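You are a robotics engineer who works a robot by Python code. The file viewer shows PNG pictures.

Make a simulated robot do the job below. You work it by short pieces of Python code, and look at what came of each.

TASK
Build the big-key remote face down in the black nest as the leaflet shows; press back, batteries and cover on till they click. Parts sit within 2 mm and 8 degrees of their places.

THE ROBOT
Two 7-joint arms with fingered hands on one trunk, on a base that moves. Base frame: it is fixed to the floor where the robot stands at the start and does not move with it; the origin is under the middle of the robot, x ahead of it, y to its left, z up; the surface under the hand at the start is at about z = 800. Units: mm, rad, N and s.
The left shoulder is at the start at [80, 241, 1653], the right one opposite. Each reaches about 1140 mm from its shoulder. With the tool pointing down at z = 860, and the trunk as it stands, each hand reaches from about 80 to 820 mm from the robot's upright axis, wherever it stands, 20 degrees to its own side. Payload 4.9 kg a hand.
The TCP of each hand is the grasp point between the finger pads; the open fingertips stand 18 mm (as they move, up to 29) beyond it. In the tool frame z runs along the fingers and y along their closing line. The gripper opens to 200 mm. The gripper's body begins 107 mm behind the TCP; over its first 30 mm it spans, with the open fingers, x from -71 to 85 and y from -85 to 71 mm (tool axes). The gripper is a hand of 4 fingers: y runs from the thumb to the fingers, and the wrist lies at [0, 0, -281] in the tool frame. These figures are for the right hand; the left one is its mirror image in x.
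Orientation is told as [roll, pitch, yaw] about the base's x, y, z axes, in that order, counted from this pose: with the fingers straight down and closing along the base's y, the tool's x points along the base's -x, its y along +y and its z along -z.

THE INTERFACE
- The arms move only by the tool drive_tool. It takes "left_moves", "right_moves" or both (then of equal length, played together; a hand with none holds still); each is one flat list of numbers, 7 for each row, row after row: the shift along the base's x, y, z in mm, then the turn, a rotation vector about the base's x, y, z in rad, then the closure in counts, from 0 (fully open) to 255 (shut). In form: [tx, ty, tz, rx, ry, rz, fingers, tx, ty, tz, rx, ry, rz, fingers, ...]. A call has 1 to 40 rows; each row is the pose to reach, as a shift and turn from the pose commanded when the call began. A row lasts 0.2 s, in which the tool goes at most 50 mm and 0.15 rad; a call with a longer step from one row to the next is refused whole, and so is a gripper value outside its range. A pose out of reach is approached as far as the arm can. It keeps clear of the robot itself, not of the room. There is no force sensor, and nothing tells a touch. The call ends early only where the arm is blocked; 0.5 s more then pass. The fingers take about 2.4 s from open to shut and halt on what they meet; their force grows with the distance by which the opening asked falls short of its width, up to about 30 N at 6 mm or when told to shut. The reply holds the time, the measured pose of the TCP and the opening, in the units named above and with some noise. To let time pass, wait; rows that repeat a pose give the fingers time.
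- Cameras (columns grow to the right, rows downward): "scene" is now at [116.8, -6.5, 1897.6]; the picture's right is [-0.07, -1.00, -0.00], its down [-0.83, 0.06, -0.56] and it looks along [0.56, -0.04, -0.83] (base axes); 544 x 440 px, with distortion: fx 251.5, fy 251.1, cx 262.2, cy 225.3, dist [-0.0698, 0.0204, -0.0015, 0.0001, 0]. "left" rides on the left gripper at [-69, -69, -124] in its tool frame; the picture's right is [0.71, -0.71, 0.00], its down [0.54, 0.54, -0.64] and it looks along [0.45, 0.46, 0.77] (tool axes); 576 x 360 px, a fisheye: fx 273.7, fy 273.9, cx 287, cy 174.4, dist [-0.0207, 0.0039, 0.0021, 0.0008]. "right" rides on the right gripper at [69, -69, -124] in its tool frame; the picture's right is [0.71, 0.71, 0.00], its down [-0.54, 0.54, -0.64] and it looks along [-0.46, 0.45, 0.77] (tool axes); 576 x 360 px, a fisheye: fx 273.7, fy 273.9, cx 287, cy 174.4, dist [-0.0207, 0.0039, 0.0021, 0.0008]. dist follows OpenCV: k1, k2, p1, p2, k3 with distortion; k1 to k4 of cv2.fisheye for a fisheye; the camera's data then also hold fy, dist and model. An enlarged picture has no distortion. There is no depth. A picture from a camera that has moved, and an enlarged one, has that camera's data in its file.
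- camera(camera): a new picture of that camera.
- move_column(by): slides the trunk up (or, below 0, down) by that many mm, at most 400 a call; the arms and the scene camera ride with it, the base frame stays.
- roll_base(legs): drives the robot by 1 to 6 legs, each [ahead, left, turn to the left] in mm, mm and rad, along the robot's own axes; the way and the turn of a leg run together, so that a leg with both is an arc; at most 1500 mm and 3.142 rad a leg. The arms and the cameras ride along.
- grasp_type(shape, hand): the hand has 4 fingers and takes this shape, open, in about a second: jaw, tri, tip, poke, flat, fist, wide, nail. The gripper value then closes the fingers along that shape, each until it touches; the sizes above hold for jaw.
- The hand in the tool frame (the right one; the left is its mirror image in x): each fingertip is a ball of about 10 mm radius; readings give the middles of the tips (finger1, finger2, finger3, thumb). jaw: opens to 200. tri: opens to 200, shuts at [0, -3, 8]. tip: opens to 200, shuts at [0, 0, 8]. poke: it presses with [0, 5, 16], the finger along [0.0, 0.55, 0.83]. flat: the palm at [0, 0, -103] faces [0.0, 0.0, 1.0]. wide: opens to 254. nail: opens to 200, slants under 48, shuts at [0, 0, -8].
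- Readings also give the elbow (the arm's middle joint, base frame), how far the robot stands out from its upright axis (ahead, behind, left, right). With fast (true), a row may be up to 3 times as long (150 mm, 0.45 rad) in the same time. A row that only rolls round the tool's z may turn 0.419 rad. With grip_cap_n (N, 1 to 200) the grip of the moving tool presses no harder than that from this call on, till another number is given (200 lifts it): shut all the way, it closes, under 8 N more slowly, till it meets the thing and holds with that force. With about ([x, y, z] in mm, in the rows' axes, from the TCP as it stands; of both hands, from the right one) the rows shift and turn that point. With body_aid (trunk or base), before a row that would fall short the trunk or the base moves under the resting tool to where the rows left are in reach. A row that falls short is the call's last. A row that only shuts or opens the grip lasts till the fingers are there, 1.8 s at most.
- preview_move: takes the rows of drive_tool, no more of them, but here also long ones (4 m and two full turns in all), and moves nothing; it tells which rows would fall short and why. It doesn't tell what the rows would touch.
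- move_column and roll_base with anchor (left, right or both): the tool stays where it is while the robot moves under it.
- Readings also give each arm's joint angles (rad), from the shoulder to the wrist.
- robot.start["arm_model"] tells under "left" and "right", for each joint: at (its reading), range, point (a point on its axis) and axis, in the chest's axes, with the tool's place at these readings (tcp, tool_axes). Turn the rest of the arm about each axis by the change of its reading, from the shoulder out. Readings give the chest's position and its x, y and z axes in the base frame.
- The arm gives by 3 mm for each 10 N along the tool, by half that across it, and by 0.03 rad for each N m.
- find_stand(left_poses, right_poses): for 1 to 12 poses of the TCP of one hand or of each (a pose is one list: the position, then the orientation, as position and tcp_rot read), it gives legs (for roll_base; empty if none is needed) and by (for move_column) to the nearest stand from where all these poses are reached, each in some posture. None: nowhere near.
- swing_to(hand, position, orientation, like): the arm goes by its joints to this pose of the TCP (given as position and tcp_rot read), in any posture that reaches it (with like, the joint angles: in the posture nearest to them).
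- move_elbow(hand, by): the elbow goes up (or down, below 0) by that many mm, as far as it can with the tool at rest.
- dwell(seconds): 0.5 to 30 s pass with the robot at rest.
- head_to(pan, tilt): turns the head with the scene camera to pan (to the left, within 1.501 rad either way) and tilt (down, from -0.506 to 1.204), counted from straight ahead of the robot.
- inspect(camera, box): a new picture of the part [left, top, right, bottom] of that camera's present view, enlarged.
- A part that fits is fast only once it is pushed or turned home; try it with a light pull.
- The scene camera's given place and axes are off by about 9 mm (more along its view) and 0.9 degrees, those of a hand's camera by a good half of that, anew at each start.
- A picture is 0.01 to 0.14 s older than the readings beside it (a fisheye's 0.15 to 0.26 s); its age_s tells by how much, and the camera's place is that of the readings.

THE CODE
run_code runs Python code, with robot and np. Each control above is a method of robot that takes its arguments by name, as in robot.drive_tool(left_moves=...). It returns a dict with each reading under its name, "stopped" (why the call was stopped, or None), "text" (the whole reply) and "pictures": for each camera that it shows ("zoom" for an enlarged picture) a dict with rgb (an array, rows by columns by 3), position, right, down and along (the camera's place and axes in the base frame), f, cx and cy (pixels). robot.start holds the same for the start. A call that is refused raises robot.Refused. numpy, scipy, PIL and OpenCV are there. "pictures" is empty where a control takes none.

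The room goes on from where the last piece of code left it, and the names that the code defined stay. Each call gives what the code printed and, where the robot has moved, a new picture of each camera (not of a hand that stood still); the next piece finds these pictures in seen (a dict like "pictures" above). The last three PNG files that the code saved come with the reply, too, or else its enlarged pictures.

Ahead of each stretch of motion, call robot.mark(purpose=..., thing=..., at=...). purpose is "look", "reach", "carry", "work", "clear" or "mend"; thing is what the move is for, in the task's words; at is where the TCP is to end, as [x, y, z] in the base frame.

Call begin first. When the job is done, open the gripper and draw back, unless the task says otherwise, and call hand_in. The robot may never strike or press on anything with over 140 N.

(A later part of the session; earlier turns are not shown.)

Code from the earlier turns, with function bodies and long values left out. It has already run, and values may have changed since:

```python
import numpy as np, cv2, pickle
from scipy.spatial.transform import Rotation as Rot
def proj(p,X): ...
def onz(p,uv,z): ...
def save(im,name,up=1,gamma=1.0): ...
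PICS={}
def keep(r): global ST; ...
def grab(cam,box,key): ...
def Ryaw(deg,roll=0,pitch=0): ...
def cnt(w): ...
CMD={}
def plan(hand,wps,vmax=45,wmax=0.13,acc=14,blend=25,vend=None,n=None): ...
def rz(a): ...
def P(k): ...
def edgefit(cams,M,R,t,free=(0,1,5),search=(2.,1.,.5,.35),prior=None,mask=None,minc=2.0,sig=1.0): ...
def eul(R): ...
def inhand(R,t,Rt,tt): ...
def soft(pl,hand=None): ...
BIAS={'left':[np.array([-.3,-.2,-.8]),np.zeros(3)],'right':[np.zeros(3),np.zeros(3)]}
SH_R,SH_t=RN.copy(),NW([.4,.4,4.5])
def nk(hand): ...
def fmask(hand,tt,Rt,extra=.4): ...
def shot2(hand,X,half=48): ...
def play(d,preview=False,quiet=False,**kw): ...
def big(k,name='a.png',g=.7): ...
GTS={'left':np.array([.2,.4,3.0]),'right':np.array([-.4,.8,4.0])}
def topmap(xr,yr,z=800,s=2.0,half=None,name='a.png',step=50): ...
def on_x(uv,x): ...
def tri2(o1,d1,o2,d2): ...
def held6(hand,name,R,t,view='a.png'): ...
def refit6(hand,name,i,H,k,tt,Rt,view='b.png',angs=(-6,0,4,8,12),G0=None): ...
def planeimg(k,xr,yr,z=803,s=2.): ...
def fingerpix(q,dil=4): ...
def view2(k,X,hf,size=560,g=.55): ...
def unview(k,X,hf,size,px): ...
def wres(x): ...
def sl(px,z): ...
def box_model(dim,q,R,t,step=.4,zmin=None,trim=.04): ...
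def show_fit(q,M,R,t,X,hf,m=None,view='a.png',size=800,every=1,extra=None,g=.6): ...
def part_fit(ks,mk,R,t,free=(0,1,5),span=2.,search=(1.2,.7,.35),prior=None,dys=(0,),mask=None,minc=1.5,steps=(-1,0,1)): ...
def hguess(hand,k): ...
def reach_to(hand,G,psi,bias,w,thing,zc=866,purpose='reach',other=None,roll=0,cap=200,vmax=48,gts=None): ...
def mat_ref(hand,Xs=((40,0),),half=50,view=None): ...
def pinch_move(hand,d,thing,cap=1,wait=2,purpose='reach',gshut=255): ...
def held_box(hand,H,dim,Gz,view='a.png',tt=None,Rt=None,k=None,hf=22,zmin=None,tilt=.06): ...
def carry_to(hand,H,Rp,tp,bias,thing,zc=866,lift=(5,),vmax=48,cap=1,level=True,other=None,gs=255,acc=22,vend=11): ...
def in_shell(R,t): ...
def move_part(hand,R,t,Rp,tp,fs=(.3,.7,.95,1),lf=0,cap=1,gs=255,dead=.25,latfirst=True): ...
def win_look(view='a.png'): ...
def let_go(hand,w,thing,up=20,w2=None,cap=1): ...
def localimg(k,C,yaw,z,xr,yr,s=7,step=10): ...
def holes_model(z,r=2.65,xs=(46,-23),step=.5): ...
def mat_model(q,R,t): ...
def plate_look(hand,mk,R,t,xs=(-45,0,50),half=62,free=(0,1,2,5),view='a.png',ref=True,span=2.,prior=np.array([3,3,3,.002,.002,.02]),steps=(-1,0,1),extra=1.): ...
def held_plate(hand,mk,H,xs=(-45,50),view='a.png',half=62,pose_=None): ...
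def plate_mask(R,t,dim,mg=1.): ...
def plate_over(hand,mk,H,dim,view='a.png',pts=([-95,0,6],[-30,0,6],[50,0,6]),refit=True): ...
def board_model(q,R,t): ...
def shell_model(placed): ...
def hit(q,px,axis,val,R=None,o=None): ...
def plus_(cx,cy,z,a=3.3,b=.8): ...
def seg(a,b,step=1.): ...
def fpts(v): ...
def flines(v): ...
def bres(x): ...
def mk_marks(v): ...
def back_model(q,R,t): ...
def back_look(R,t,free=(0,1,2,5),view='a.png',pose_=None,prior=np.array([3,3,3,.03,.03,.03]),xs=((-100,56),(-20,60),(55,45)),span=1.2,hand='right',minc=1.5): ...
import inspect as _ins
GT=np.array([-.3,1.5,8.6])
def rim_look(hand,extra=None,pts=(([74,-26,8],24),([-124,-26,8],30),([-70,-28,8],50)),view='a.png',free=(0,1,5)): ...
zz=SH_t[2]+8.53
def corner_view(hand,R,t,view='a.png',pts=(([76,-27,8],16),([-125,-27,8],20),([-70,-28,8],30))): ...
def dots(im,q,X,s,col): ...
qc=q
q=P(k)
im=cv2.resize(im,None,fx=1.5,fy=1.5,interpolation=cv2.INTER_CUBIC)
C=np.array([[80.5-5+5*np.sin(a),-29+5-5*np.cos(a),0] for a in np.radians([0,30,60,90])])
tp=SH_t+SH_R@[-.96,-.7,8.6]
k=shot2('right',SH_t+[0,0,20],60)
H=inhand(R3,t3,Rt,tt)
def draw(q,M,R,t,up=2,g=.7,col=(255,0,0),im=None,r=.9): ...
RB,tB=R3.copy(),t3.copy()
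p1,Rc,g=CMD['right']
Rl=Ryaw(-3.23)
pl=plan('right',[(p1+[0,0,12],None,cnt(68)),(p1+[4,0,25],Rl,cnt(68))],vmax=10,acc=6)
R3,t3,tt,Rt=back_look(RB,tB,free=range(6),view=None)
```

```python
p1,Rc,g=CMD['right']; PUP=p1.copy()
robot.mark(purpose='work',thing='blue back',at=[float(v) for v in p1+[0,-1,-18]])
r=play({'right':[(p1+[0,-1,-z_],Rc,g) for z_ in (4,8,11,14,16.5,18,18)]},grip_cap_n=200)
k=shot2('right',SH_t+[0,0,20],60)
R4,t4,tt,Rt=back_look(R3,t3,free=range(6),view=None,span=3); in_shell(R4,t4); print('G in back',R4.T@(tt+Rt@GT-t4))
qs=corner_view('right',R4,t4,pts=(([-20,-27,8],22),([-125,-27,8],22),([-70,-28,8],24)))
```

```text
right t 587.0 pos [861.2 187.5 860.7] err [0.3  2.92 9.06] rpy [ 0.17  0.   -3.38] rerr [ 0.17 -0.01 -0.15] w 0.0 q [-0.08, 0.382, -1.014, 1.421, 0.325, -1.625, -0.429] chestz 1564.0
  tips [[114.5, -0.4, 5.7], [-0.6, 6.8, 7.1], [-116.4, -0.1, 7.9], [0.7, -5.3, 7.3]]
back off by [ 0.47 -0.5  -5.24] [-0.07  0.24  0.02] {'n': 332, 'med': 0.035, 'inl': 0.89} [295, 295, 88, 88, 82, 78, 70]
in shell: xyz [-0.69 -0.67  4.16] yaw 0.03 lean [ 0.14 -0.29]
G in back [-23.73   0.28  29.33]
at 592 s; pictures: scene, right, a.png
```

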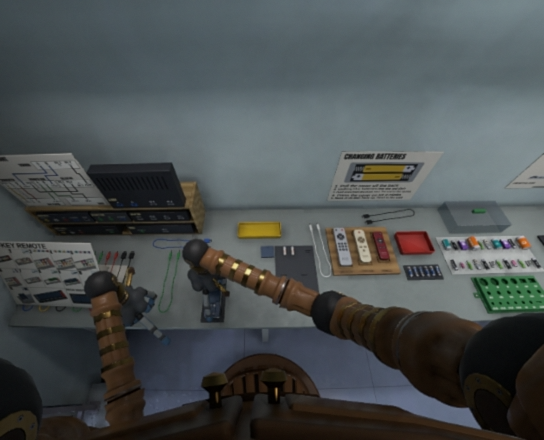

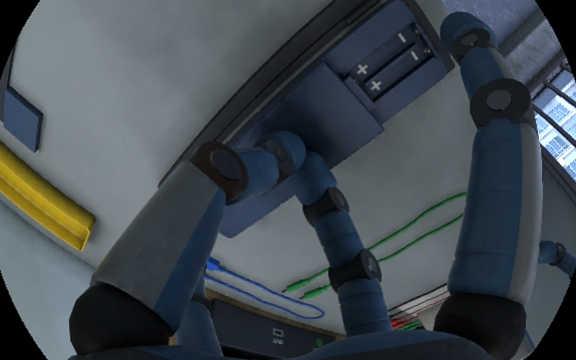

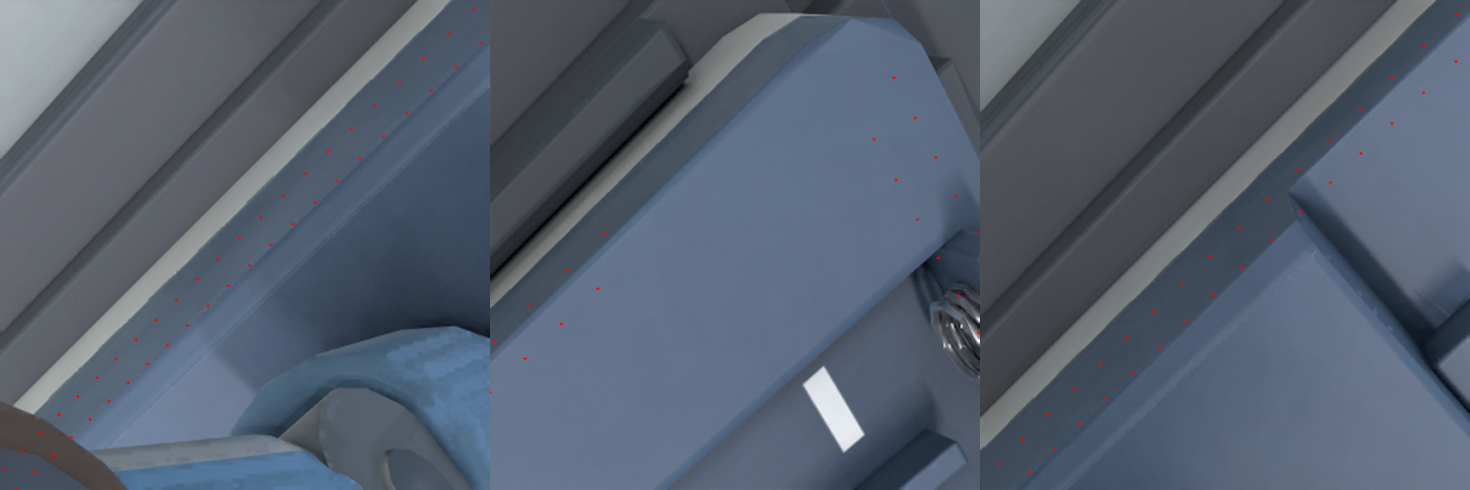

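```python
p1,Rc,g=CMD['right']; up=PUP+[0,-1,-3]
robot.mark(purpose='reach',thing='blue back',at=[float(v) for v in PUP+[0,-1,-24.5]])
play({'right':[(p1+(up-p1)*f_,Rc,g) for f_ in (.3,.7,1)]+[(up,Rc,cnt(70))]},grip_cap_n=200)
R3,t3,tt,Rt=back_look(R3,t3,free=range(6),view=None); in_shell(R3,t3); Gb=R3.T@(tt+Rt@GT-t3); print('G in back',Gb)
qs=corner_view('right',R3,t3,pts=(([76,-27,8],12),([-125,-27,8],22),([-70,-28,8],24)))
```

```text
right t 593.8 pos [860.6 186.7 866.7] err [-0.3   2.12  0.06] rpy [-0.11  0.06 -3.27] rerr [-0.11  0.06 -0.04] w 69.3 q [-0.077, 0.379, -1.014, 1.443, 0.319, -1.648, -0.428] chestz 1563.0
  tips [[144.8, -0.4, -13.8], [-0.1, 44.8, 7.9], [-145.6, 0.1, -13.3], [0.2, -45.2, 8.2]]
back off by [ 1.15 -0.34 -0.74] [-0.17  0.07  0.02] {'n': 541, 'med': 0.031, 'inl': 0.91} [492, 491, 487, 487, 355, 355, 211]
in shell: xyz [-0.02 -0.47  8.66] yaw 0.04 lean [-0.03 -0.2 ]
G in back [-24.69  -0.76  35.34]
at 594 s; pictures: scene, right, a.png
```

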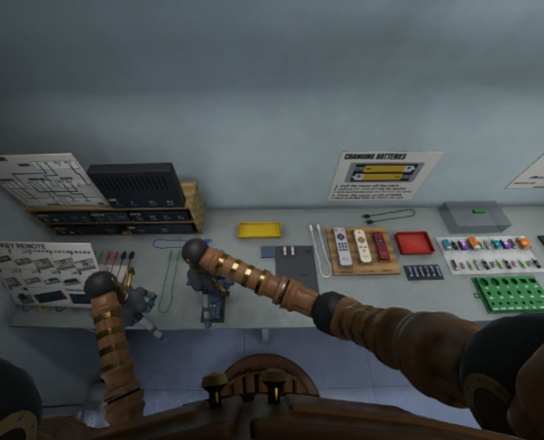

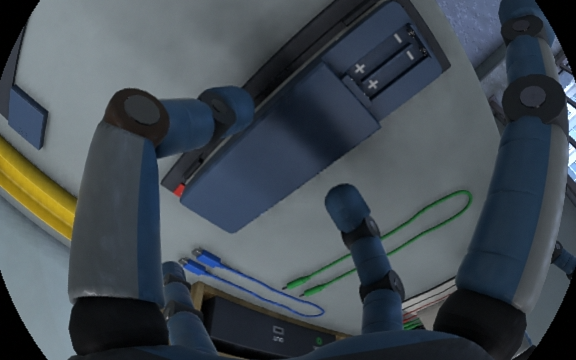

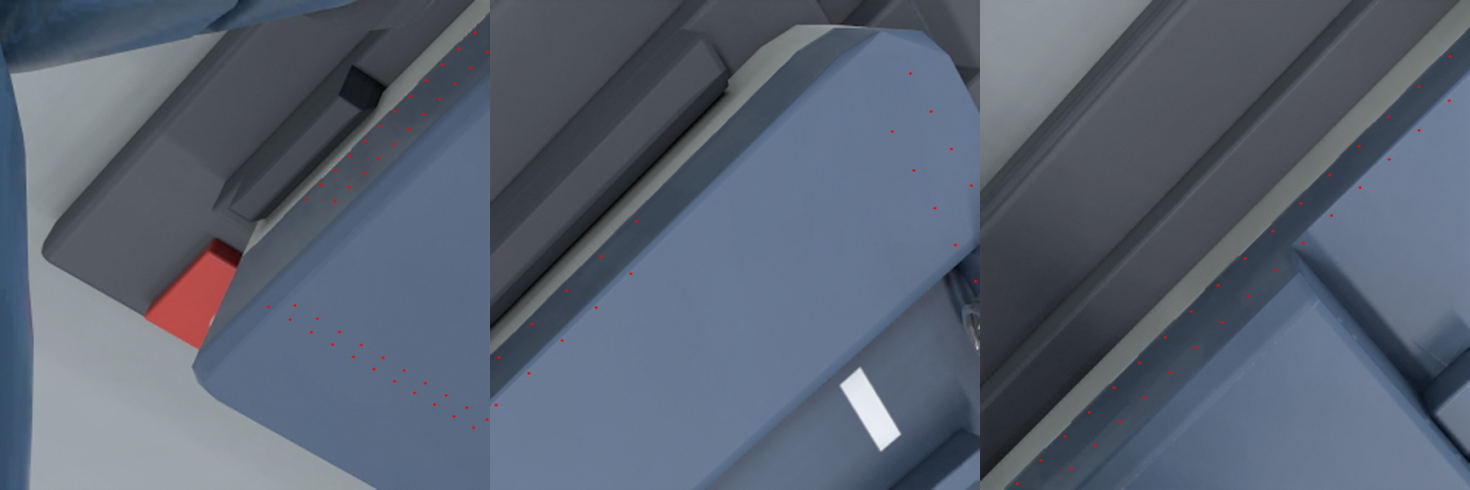

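```python
d=R3@(np.array([-24.,0.2,12.6])-Gb); p0,Rc,g=CMD['right']; tg=p0+d
robot.mark(purpose='reach',thing='blue back',at=[float(v) for v in tg])
r=play({'right':[(p0+np.r_[d[:2],d[2]*f_],Rc,g) for f_ in (.15,.5,.85,.98,1)]+[(tg,Rc,255)]*2},grip_cap_n=4)
def seam_shots(tag):
    ks=[nk('right') for _ in range(1)]
    out=[]
    for p_,h_ in (([74,-29,7],12),([-115,-29,7],22),([-70,-29,7],24)):
        k=shot2('right',SH_t+SH_R@p_,h_); out.append(cv2.resize((255*(PICS[k]['rgb']/255.)**.6).astype(np.uint8),(480,480)))
    return np.hstack(out)
A=seam_shots('a')
robot.mark(purpose='work',thing='blue back',at=[float(v) for v in tg+[0,0,3.5]])
r=play({'right':[(tg+[0,0,z_],Rc,255) for z_ in (.7,1.6,2.6,3.5)]},grip_cap_n=4)
B=seam_shots('b'); save(np.vstack([A,B]),'a.png')
R4,t4,tt,Rt=back_look(R3,t3+[0,0,3],free=range(6),view=None); in_shell(R4,t4); print('G in back',R4.T@(tt+Rt@GT-t4))
```

```text
right t 596.8 pos [860.6 187.2 842.8] err [-1.06  1.62 -1.1 ] rpy [-0.06  0.06 -3.27] rerr [-0.05  0.06 -0.04] w 54.8 q [-0.093, 0.38, -1.012, 1.382, 0.319, -1.592, -0.433] chestz 1563.0
  tips [[127.3, -0.4, 0.0], [-0.1, 37.0, 7.8], [-127.1, 0.4, 1.3], [-0.5, -36.9, 7.5]]
right t 599.1 pos [861.5 187.9 846.9] err [-0.16  2.32 -0.5 ] rpy [-0.06  0.06 -3.27] rerr [-0.05  0.06 -0.04] w 54.8 q [-0.091, 0.38, -1.011, 1.393, 0.319, -1.6, -0.433] chestz 1563.0
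  tips [[127.3, -0.4, 0.0], [-0.1, 37.0, 7.8], [-127.1, 0.4, 1.3], [-0.5, -36.9, 7.5]]
back off by [-0.73  0.49  0.72] [-0.13 -0.14  0.08] {'n': 445, 'med': 0.038, 'inl': 0.87} [387, 386, 386, 382, 382, 289, 214]
in shell: xyz [-0.77 -0.01 12.38] yaw 0.12 lean [-0.17 -0.08]
G in back [-23.38   0.19  12.09]
at 602 s; pictures: scene, right, a.png
```

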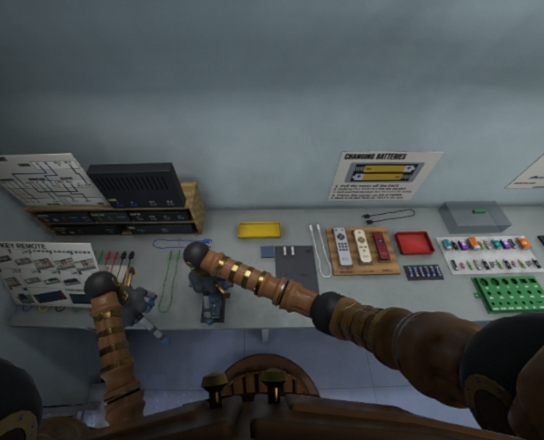

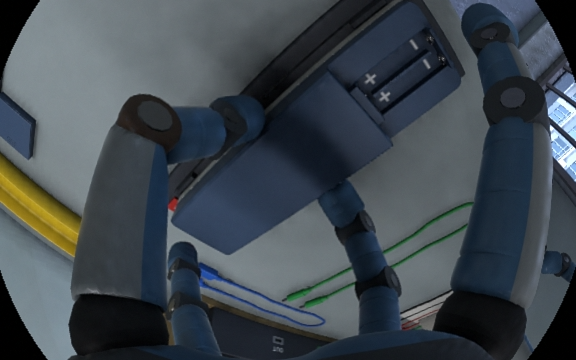

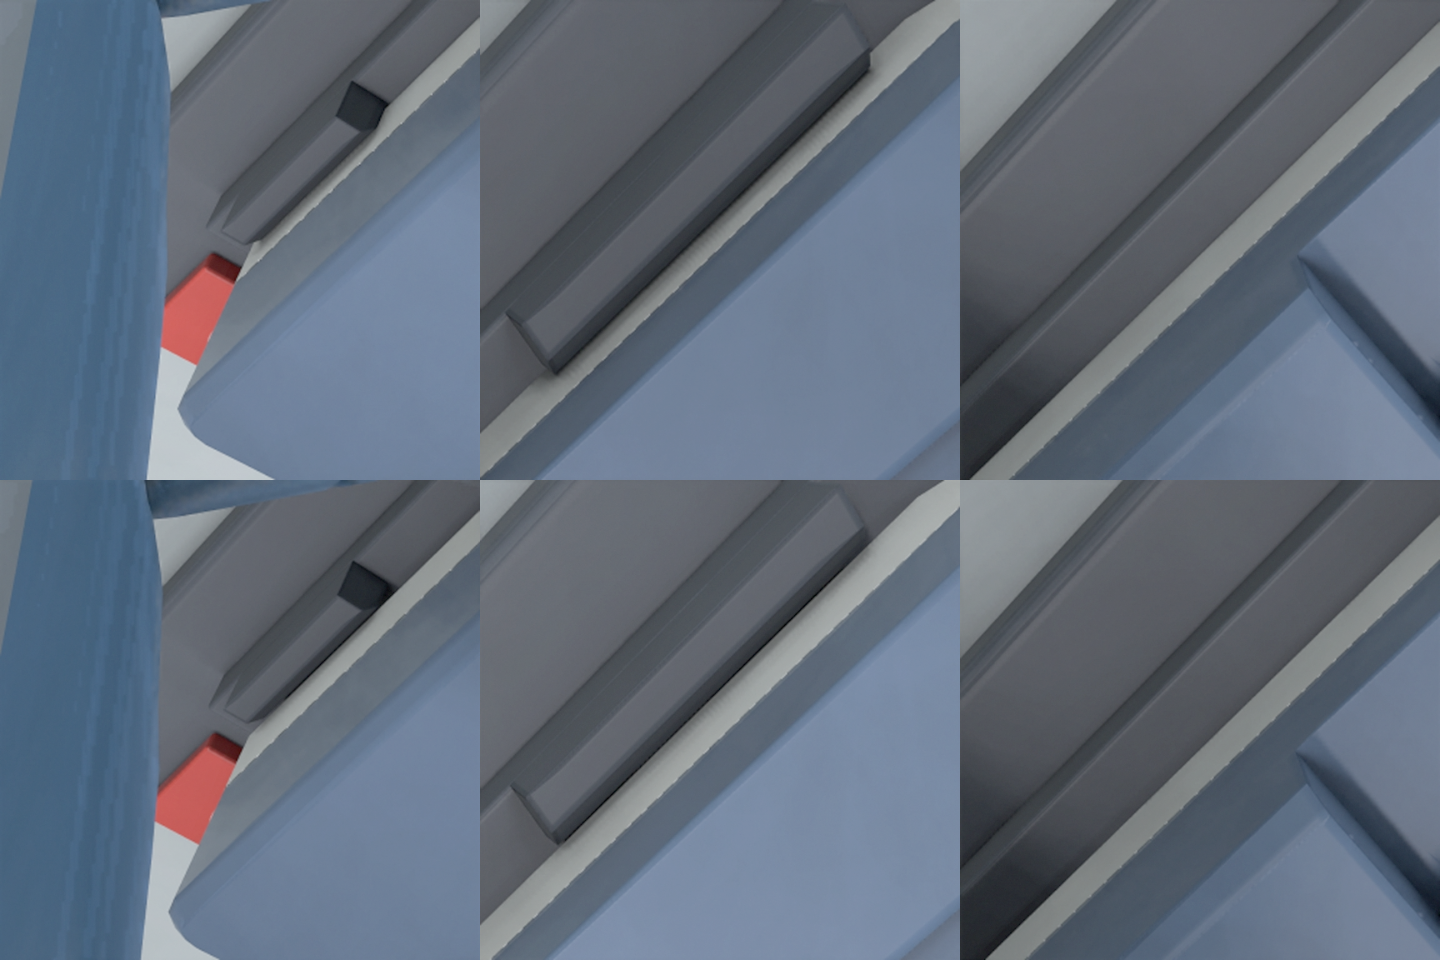

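```python
p0,Rc,g=CMD['right']
robot.mark(purpose='work',thing='blue back',at=[float(v) for v in p0+[0,0,-4]])
r=play({'right':[(p0+[0,0,-z_],Rc,255) for z_ in (1.2,2.8,3.8,4.2)]},grip_cap_n=4)
R4,t4,tt,Rt=back_look(R3,t3,free=range(6),view=None); in_shell(R4,t4)
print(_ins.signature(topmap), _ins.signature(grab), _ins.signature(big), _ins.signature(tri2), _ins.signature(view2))
import dis,io
b=io.StringIO(); dis.dis(show_fit,file=b); s=b.getvalue().splitlines(); i=[n for n,l in enumerate(s) if 'dots' in l][0]; print('\n'.join(s[i:i+40]))
topmap((960,1240),(-300,120),s=3,name='a.png')
```

```text
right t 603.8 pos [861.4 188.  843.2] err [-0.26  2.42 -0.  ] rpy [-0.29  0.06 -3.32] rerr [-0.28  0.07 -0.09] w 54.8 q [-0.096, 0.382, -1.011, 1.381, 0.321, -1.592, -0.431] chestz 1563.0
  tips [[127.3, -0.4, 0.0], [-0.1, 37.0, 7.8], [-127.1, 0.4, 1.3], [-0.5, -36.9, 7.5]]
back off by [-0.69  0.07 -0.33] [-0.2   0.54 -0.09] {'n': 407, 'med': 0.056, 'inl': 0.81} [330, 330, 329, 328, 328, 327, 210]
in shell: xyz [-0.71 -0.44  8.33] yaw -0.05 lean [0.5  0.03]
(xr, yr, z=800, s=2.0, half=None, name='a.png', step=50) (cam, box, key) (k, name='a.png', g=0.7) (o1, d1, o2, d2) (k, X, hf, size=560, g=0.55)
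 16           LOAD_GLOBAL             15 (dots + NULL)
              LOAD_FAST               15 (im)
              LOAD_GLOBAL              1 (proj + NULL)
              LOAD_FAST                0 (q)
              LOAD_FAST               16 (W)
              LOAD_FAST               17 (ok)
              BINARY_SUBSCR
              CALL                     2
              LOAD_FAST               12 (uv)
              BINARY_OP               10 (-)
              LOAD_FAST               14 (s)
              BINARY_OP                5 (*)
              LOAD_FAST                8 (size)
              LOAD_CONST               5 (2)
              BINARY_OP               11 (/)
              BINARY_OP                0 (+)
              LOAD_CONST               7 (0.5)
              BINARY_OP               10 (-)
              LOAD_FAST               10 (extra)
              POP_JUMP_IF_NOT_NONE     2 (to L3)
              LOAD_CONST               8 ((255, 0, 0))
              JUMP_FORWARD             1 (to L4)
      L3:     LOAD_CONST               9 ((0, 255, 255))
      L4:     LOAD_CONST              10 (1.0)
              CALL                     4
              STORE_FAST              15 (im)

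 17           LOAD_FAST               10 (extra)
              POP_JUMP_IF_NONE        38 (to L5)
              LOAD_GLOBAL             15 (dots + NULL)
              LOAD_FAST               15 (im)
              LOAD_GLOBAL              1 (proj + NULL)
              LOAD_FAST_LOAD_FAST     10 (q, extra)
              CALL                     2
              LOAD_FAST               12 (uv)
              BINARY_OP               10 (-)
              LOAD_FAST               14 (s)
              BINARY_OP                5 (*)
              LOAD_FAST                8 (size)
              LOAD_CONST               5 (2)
at 604 s; pictures: scene, right, a.png
```

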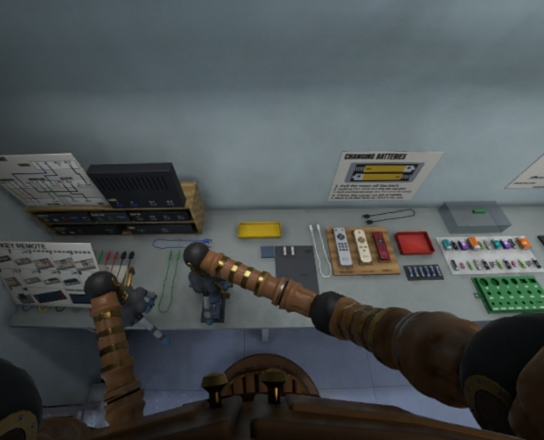

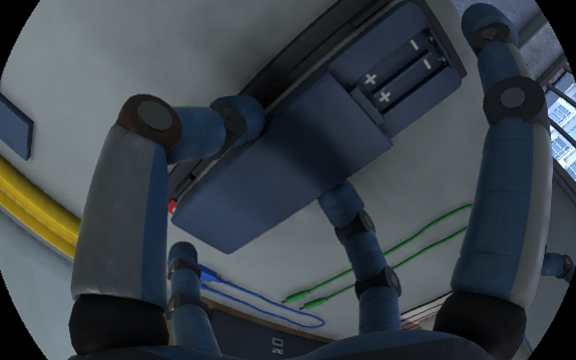

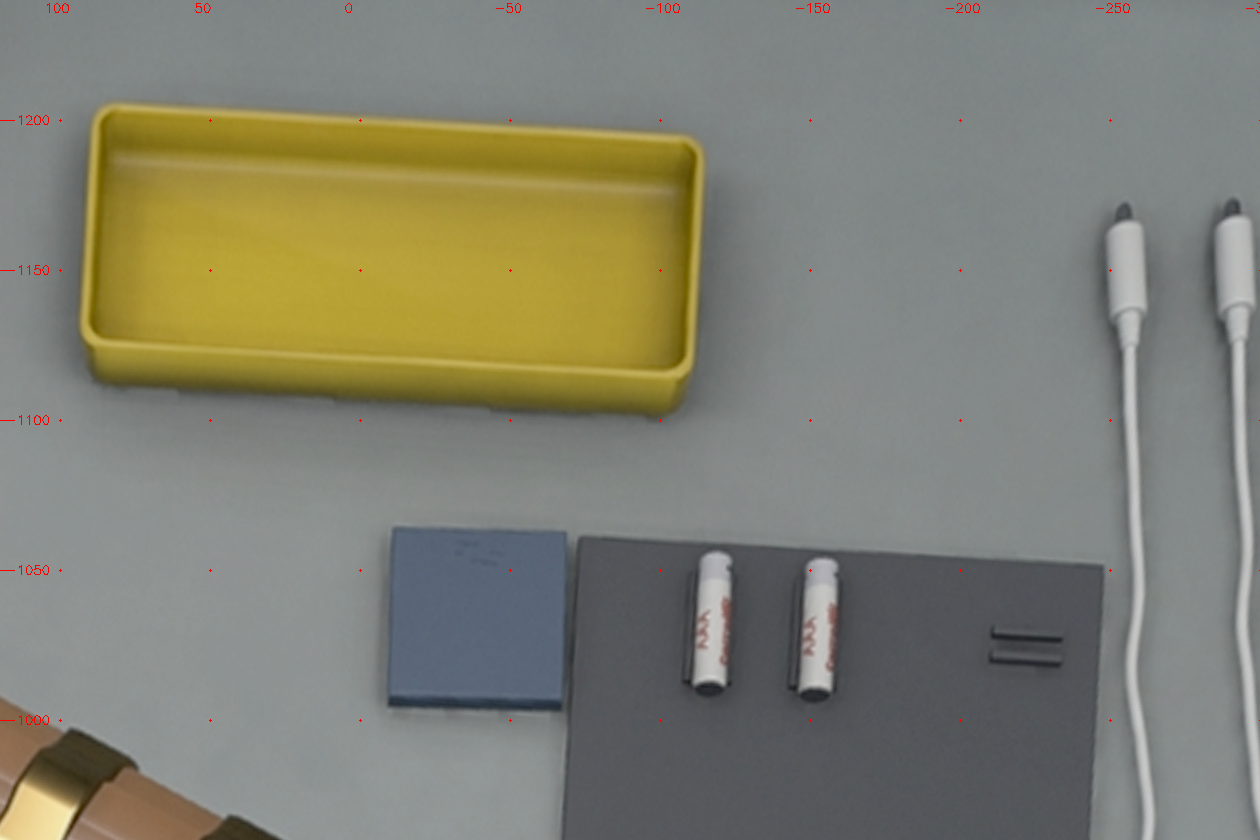

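```python
def dots(im,uv,col=(255,0,0),r=1.):
    im=np.ascontiguousarray(im)
    for u,v in np.atleast_2d(uv):
        if abs(u)<5000 and abs(v)<5000: cv2.circle(im,(int(u*16),int(v*16)),int(r*16),col,-1,cv2.LINE_AA,4)
    return im
p1,Rc,g=CMD['right']
robot.mark(purpose='clear',thing='blue back',at=[float(v) for v in p1+[0,0,30]])
play({'right':[(p1,Rc,cnt(68))]},grip_cap_n=4,quiet=True)
R4,t4,tt,Rt=back_look(R4,t4,free=range(6),view=None); in_shell(R4,t4)
BIAS['right']=[np.array([-1.5,2.5,-.5]),np.zeros(3)]
tg=np.array([1027.,-118,868]); Rg=Ryaw(-6.5)
pl=soft(plan('right',[(p1+[0,0,34],None,cnt(68)),(p1+[20,-35,42],None,cnt(68)),(tg+[0,0,10],Rg,cnt(120)),(tg,None,cnt(120))],vmax=48,acc=16,vend=9,blend=20),'right')
print([np.round(r_[0]).tolist() for r_ in pl])
robot.mark(purpose='reach',thing='first battery',at=[float(v) for v in tg])
r=play({'right':pl},grip_cap_n=200)
```

```text
back off by [ 0.04  0.37 -0.25] [ 0.09 -0.47  0.17] {'n': 506, 'med': 0.033, 'inl': 0.88} [445, 440, 440, 440, 440, 440, 440]
in shell: xyz [-0.69 -0.07  8.07] yaw 0.12 lean [ 0.04 -0.09]
[[862.0, 186.0, 858.0], [867.0, 177.0, 878.0], [887.0, 141.0, 885.0], [909.0, 101.0, 884.0], [930.0, 61.0, 883.0], [952.0, 21.0, 882.0], [974.0, -19.0, 881.0], [993.0, -55.0, 880.0], [1008.0, -84.0, 879.0], [1020.0, -105.0, 878.0], [1027.0, -118.0, 876.0], [1027.0, -118.0, 869.0], [1027.0, -118.0, 868.0], [1027.0, -118.0, 868.0]]
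right t 608.8 pos [1025.7 -116.4  868.8] err [-1.3  1.6  0.8] rpy [ 0.06 -0.17 -6.36] rerr [ 0.04 -0.18  0.14] w 119.2 q [0.508, 0.349, -0.939, 1.457, 0.279, -1.658, -1.03] chestz 1563.5
  tips [[145.5, 0.5, -12.8], [0.2, 69.4, 8.1], [-143.7, 0.0, -11.0], [0.3, -68.8, 7.9]]
at 609 s; pictures: scene, right, 1909_zoom.png, 1910_zoom.png, 1911_zoom.png
```

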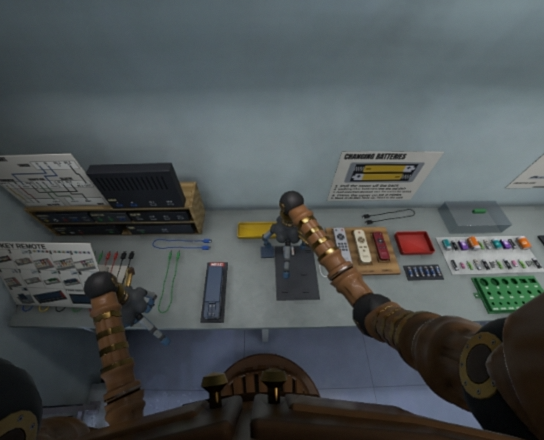

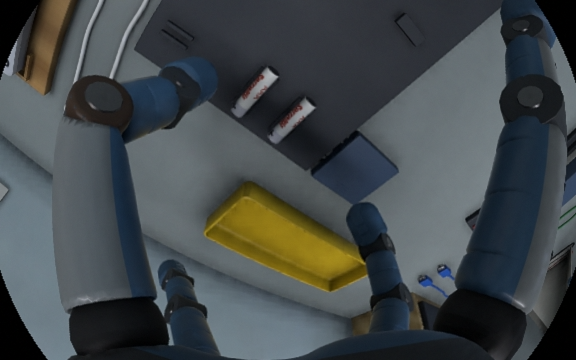

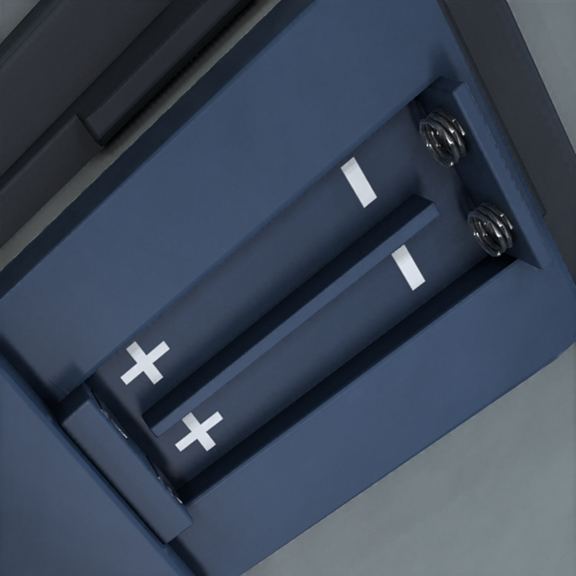

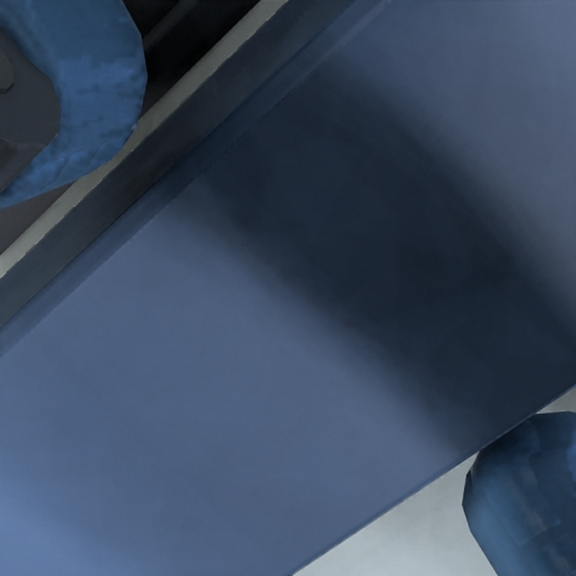

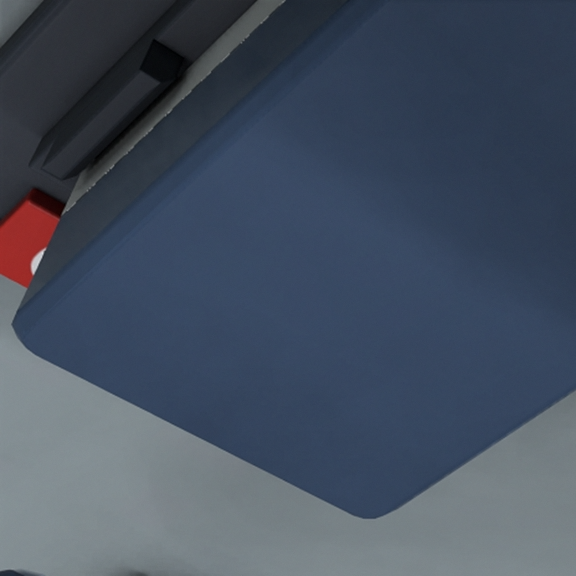

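```python
RBK,tBK=SH_R.copy(),SH_t+SH_R@[-.6,-.3,8.53]
kb1=shot2('right',np.array([1026.5,-116,809]),30); kb2=shot2('right',np.array([1024.5,-152,809]),30); kc=shot2('right',np.array([1032,-39,805]),50); ky=shot2('right',np.array([1140,-110,815]),40)
tt,Rt=hguess('right',kb1); ttH,RtH=tt.copy(),Rt.copy()
G_=lambda k,g=.6:(255*(PICS[k]['rgb']/255.)**g).astype(np.uint8)
save(np.hstack([G_(kb1),G_(kb2)]),'a.png'); save(np.hstack([cv2.resize(G_(kc),(864,864),interpolation=cv2.INTER_CUBIC),cv2.resize(G_(ky),(864,864))]),'b.png')
print(kb1,kb2,kc,ky,tt)
print([k for k in PICS if 'leaf' in str(k).lower() or str(k).startswith('L')][:20])
```

```text
r886 r887 r888 r889 [1024.91 -115.15  867.93]
[]
at 609 s; pictures: a.png, b.png
```

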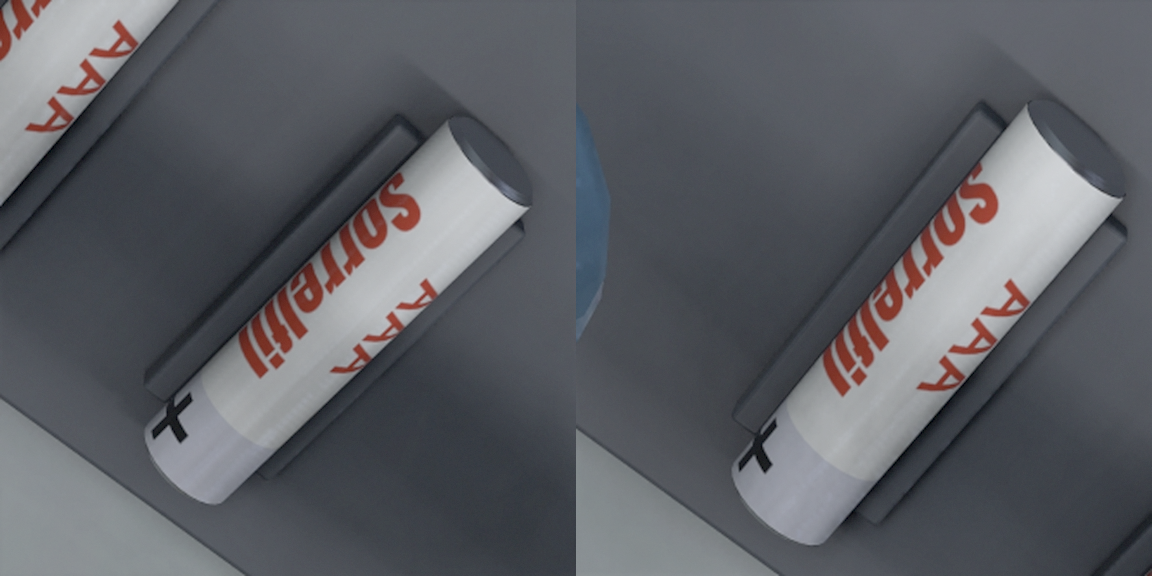

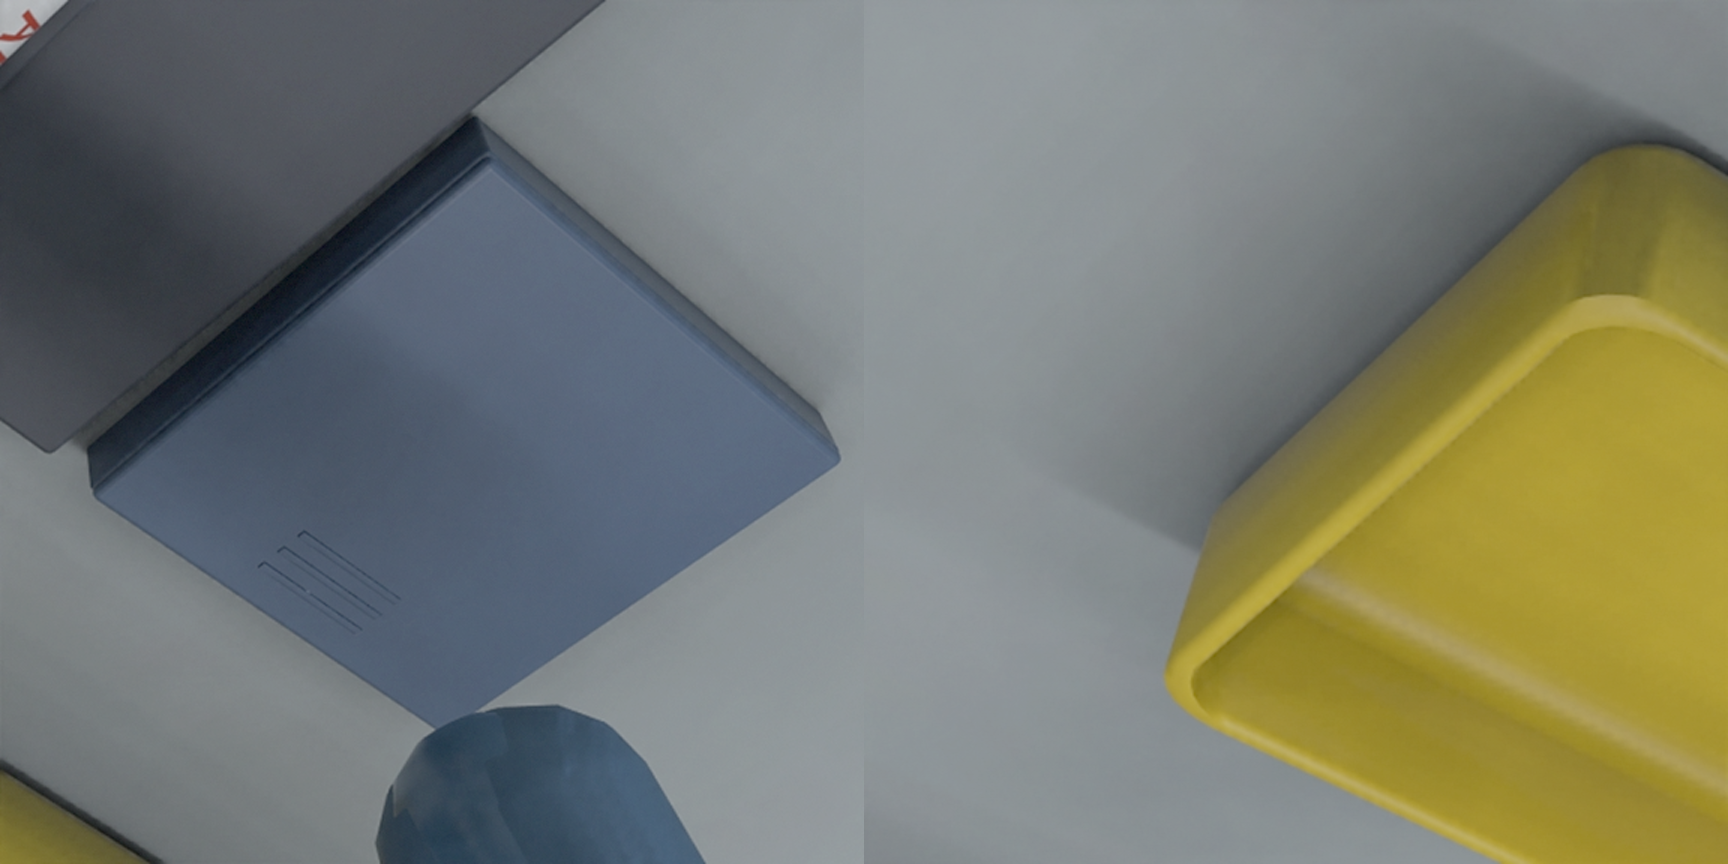

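```python
BR=5.25
def arc(x,r,a0,a1,n=20):
    a=np.linspace(a0,a1,n); return np.c_[np.full(n,x),r*np.cos(a),r*np.sin(a),np.zeros(n),-np.sin(a),np.cos(a),np.zeros(n)]
BX=dict(m=-21.9,p=21.2,band=12.)
def bat_model(q,R,t,band=False):
    o=R.T@(q['position']-t); ac=np.arctan2(o[2],o[1]); da=np.arccos(BR/np.hypot(o[1],o[2])); E=[]
    for a in (ac-da,ac+da):
        s=seg([-21,BR*np.cos(a),BR*np.sin(a)],[20,BR*np.cos(a),BR*np.sin(a)],.7); E.append(s)
    E.append(arc(BX['m'],BR,ac-da*.92,ac+da*.92,28)); E.append(arc(BX['p'],BR,ac-da*.85,ac+da*.85,20))
    if band: E.append(arc(BX['band'],BR,ac-da*.6,ac+da*.8,16))
    return np.vstack(E)
def bat_fit(qs,R,t,free=(0,1,5),mask=None,span=2.,prior=np.array([4,4,4,.001,.1,.1]),minc=3,quiet=False):
    res=[]
    for dd in ([0,0,0],[span,0,0],[-span,0,0],[0,span,0],[0,-span,0],[span,span,0],[-span,-span,0],[span,-span,0],[-span,span,0]):
        try:
            Ra,ta,i=edgefit(qs,bat_model(qs[0],R,t+dd),R,t+dd,free=free,search=(2,1.2),mask=mask,minc=minc,prior=prior); Ra,ta,i=edgefit(qs,bat_model(qs[0],Ra,ta),Ra,ta,free=free,search=(.7,.35),mask=mask,minc=minc,prior=prior)
            if np.isfinite(i['inl']): res.append((i['n']*i['inl'],Ra,ta,i))
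        except Exception as e: pass
    res.sort(key=lambda x:-x[0]); _,Ra,ta,i=res[0]
    if not quiet: print('bat',ta,eul(Ra),i,[round(r_[0]) for r_ in res])
    return Ra,ta
print(seg([0,0,0],[3,0,0]))
q1,q2=P(kb1),P(kb2); ims=[]; BAT=[]
for q,t_ in ((q1,[1026.5,-116,809.3]),(q2,[1024.5,-152,809.3])):
    c=np.ravel(onz(q,np.array([338,310.]) if q is q1 else np.array([350,322.]),809.3)); print(c)
    Ra,ta=bat_fit([q],rz(np.radians(-3)),c); BAT.append((Ra,ta)); ims.append(draw(q,bat_model(q,Ra,ta,True),Ra,ta,up=1.3,r=.8,col=(0,255,0)))
save(np.hstack(ims),'a.png')
qy=P(ky)
for uv,z_ in (((1166-864,680),825),((1575-864,298),825),((1590-864,158),800),((1212-864,520),800)): print(onz(qy,np.array(uv)/1.5,z_))
```

```text
[[0.78 0.   0.   1.   0.   0.   0.  ]
 [2.22 0.   0.   1.   0.   0.   0.  ]]
[1026.33 -114.93  809.3 ]
bat [1028.63 -114.97  809.3 ] [ 0.   0.  -3.1] {'n': 138, 'med': 0.057, 'inl': 0.97} [134, 134, 134, 128, 128, 128, 109, 109, 32]
[1024.44 -149.73  809.3 ]
bat [1026.76 -149.57  809.3 ] [ 0.    0.   -3.18] {'n': 137, 'med': 0.065, 'inl': 0.93} [127, 127, 123, 123, 110, 110, 43, 42, 39]
[[1171.71 -109.74  825.  ]]
[[1101.43 -107.06  825.  ]]
[[1107.88 -105.16  800.  ]]
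[[1177.36 -108.34  800.  ]]
at 609 s; pictures: a.png
```

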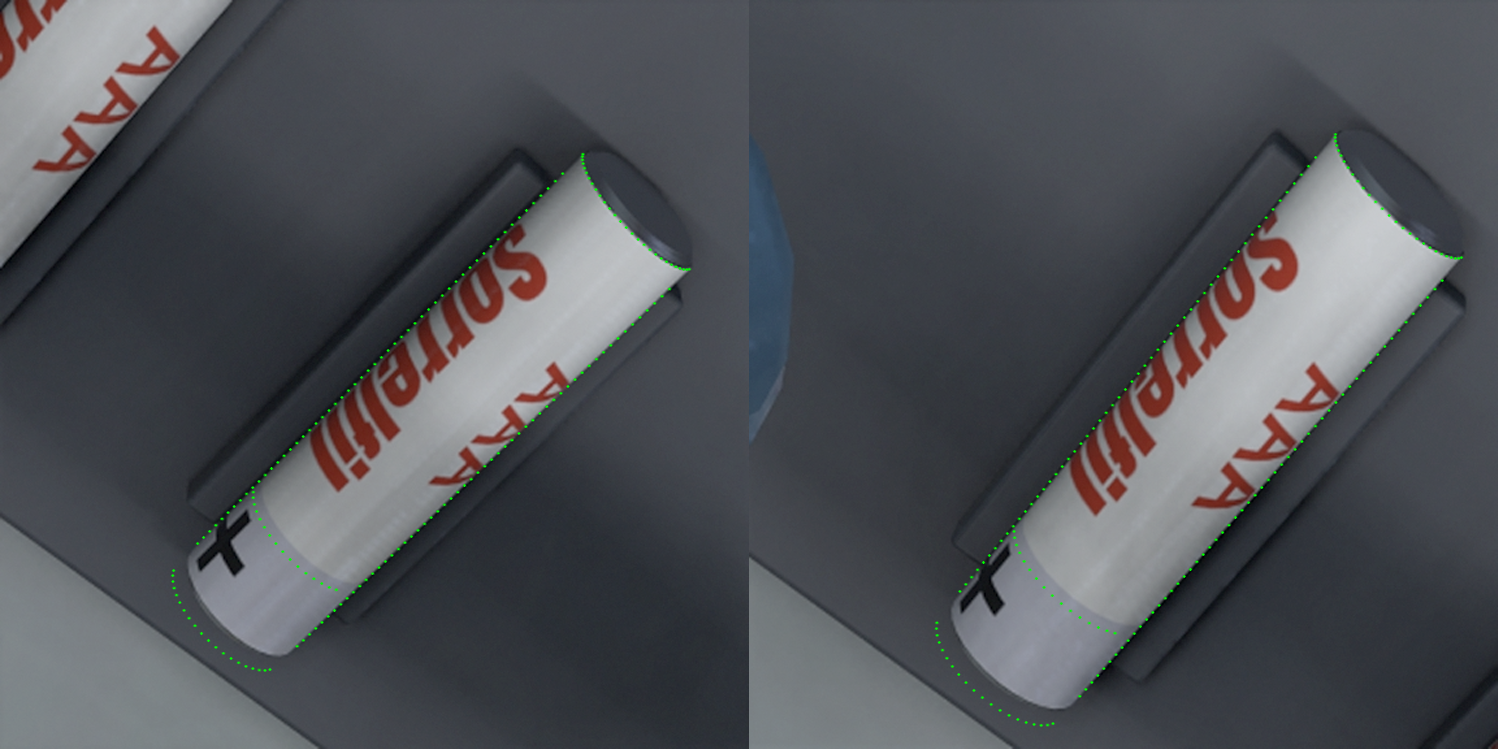

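```python
BX.update(m=-21.45,p=19.85,band=11.8)
BAT=[(Ra,ta+Ra@[-.45,0,0]) for Ra,ta in BAT]
Rb,tb=BAT[0]; Rg=Ryaw(-5); GN=np.array(GTS['right']); print(GN)
tg=np.r_[tb[:2],820]-Rg@GN-BIAS['right'][0]
robot.mark(purpose='reach',thing='first battery',at=[float(v) for v in tg-[0,0,12]])
r=robot.grasp_type(shape='nail',hand='right'); keep(r); CMD['right'][2]=0
p0,Rc,g=CMD['right']
pl=[(p0+(tg-p0)*f_,Rot.from_rotvec([0,0,np.radians(1.5)*min(1,f_*1.5)]).as_matrix()@Rc,c_) for f_,c_ in zip((.02,.06,.12,.2,.3,.4,.5,.62,.74,.86,.96,1,1),[cnt(14)]*13)]
r=play({'right':pl},grip_cap_n=200)
def bat_look(R,t,hand='right',half=38,free=(0,1,5),view='a.png',span=1.5,prior=np.array([4,4,4,.001,.1,.1])):
    k=shot2(hand,t,half); tt,Rt=hguess(hand,k); q=P(k); fm_=fmask(hand,tt,Rt,1.)
    Ra,ta=bat_fit([q],R,t,free=free,mask=fm_,span=span,prior=prior)
    if view: save(draw(q,bat_model(q,Ra,ta,True),Ra,ta,up=1.5,r=.8,col=(0,255,0)),view)
    print('G in bat',Ra.T@(tt+Rt@GN-ta)); return Ra,ta,tt,Rt,q
Ra,ta,tt,Rt,qn=bat_look(Rb,tb); print(ta-tb)
```

```text
[-0.3  1.5  4. ]
right t 612.9 pos [1028.9 -118.6  825. ] err [-0.35  0.31  0.5 ] rpy [ 0.   -0.11 -5.44] rerr [-0.01 -0.11 -0.44] w 22.1 q [0.478, 0.358, -0.937, 1.337, 0.286, -1.552, -1.052] chestz 1563.5
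  tips [[145.5, 0.5, -12.8], [0.5, 17.2, -7.8], [-142.0, 0.1, -10.4], [-0.8, -24.8, -7.9]]
bat [1028.13 -115.3   809.3 ] [ 0.    0.   -3.34] {'n': 131, 'med': 0.054, 'inl': 0.98} [128, 128, 128, 128, 128, 128, 128, 128, 128]
G in bat [-0.04  0.45 10.87]
[-0.05 -0.36  0.  ]
at 613 s; pictures: scene, right, a.png
```

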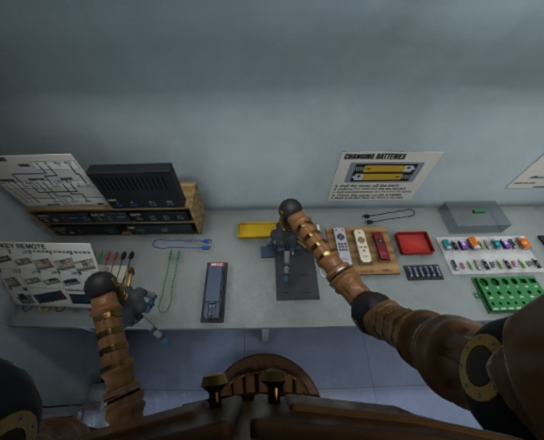

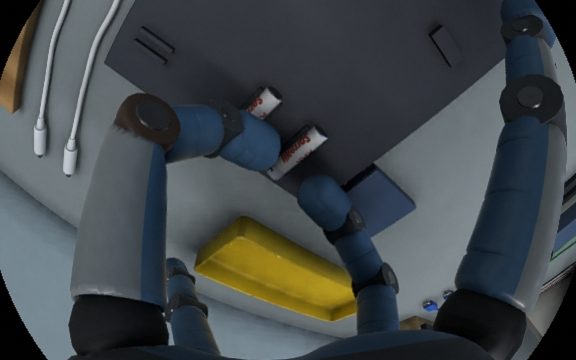

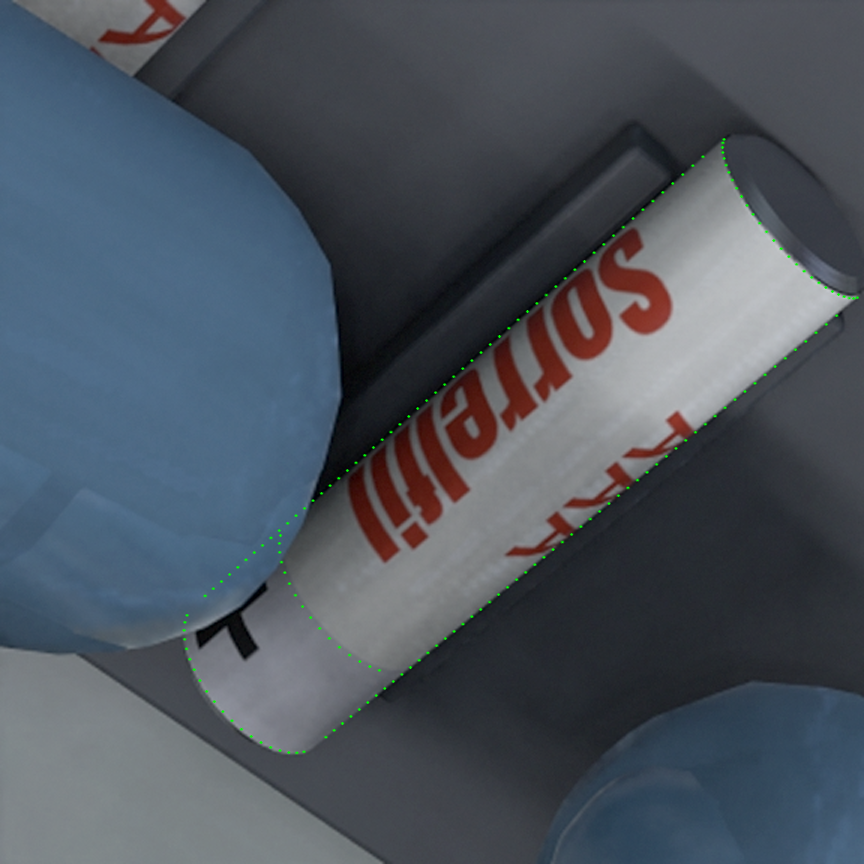

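```python
Gb=Ra.T@(tt+Rt@GN-ta); d=Ra@(np.array([0,0,-1.2])-Gb)
pinch_move('right',d,'first battery',cap=1.5)
Ra,ta,tt,Rt,qn=bat_look(Ra,ta,view='a.png')
```

```text
right t 615.2 pos [1029.  -117.3  813.3] err [-0.27  2.06  0.87] rpy [ 0.   -0.17 -5.27] rerr [-0.02 -0.17 -0.27] w 2.4 q [0.469, 0.361, -0.935, 1.302, 0.288, -1.52, -1.056] chestz 1563.5
  tips [[141.9, 0.1, -9.6], [0.6, 12.6, -6.9], [-140.8, -0.3, -9.2], [0.0, -9.7, -8.1]]
bat [1027.54 -114.81  809.3 ] [ 0.    0.   -4.49] {'n': 57, 'med': 0.065, 'inl': 0.95} [54, 54, 54, 54, 54, 54, 54, 54, 54]
G in bat [ 0.64 -0.11 -1.05]
at 615 s; pictures: scene, right, a.png
```

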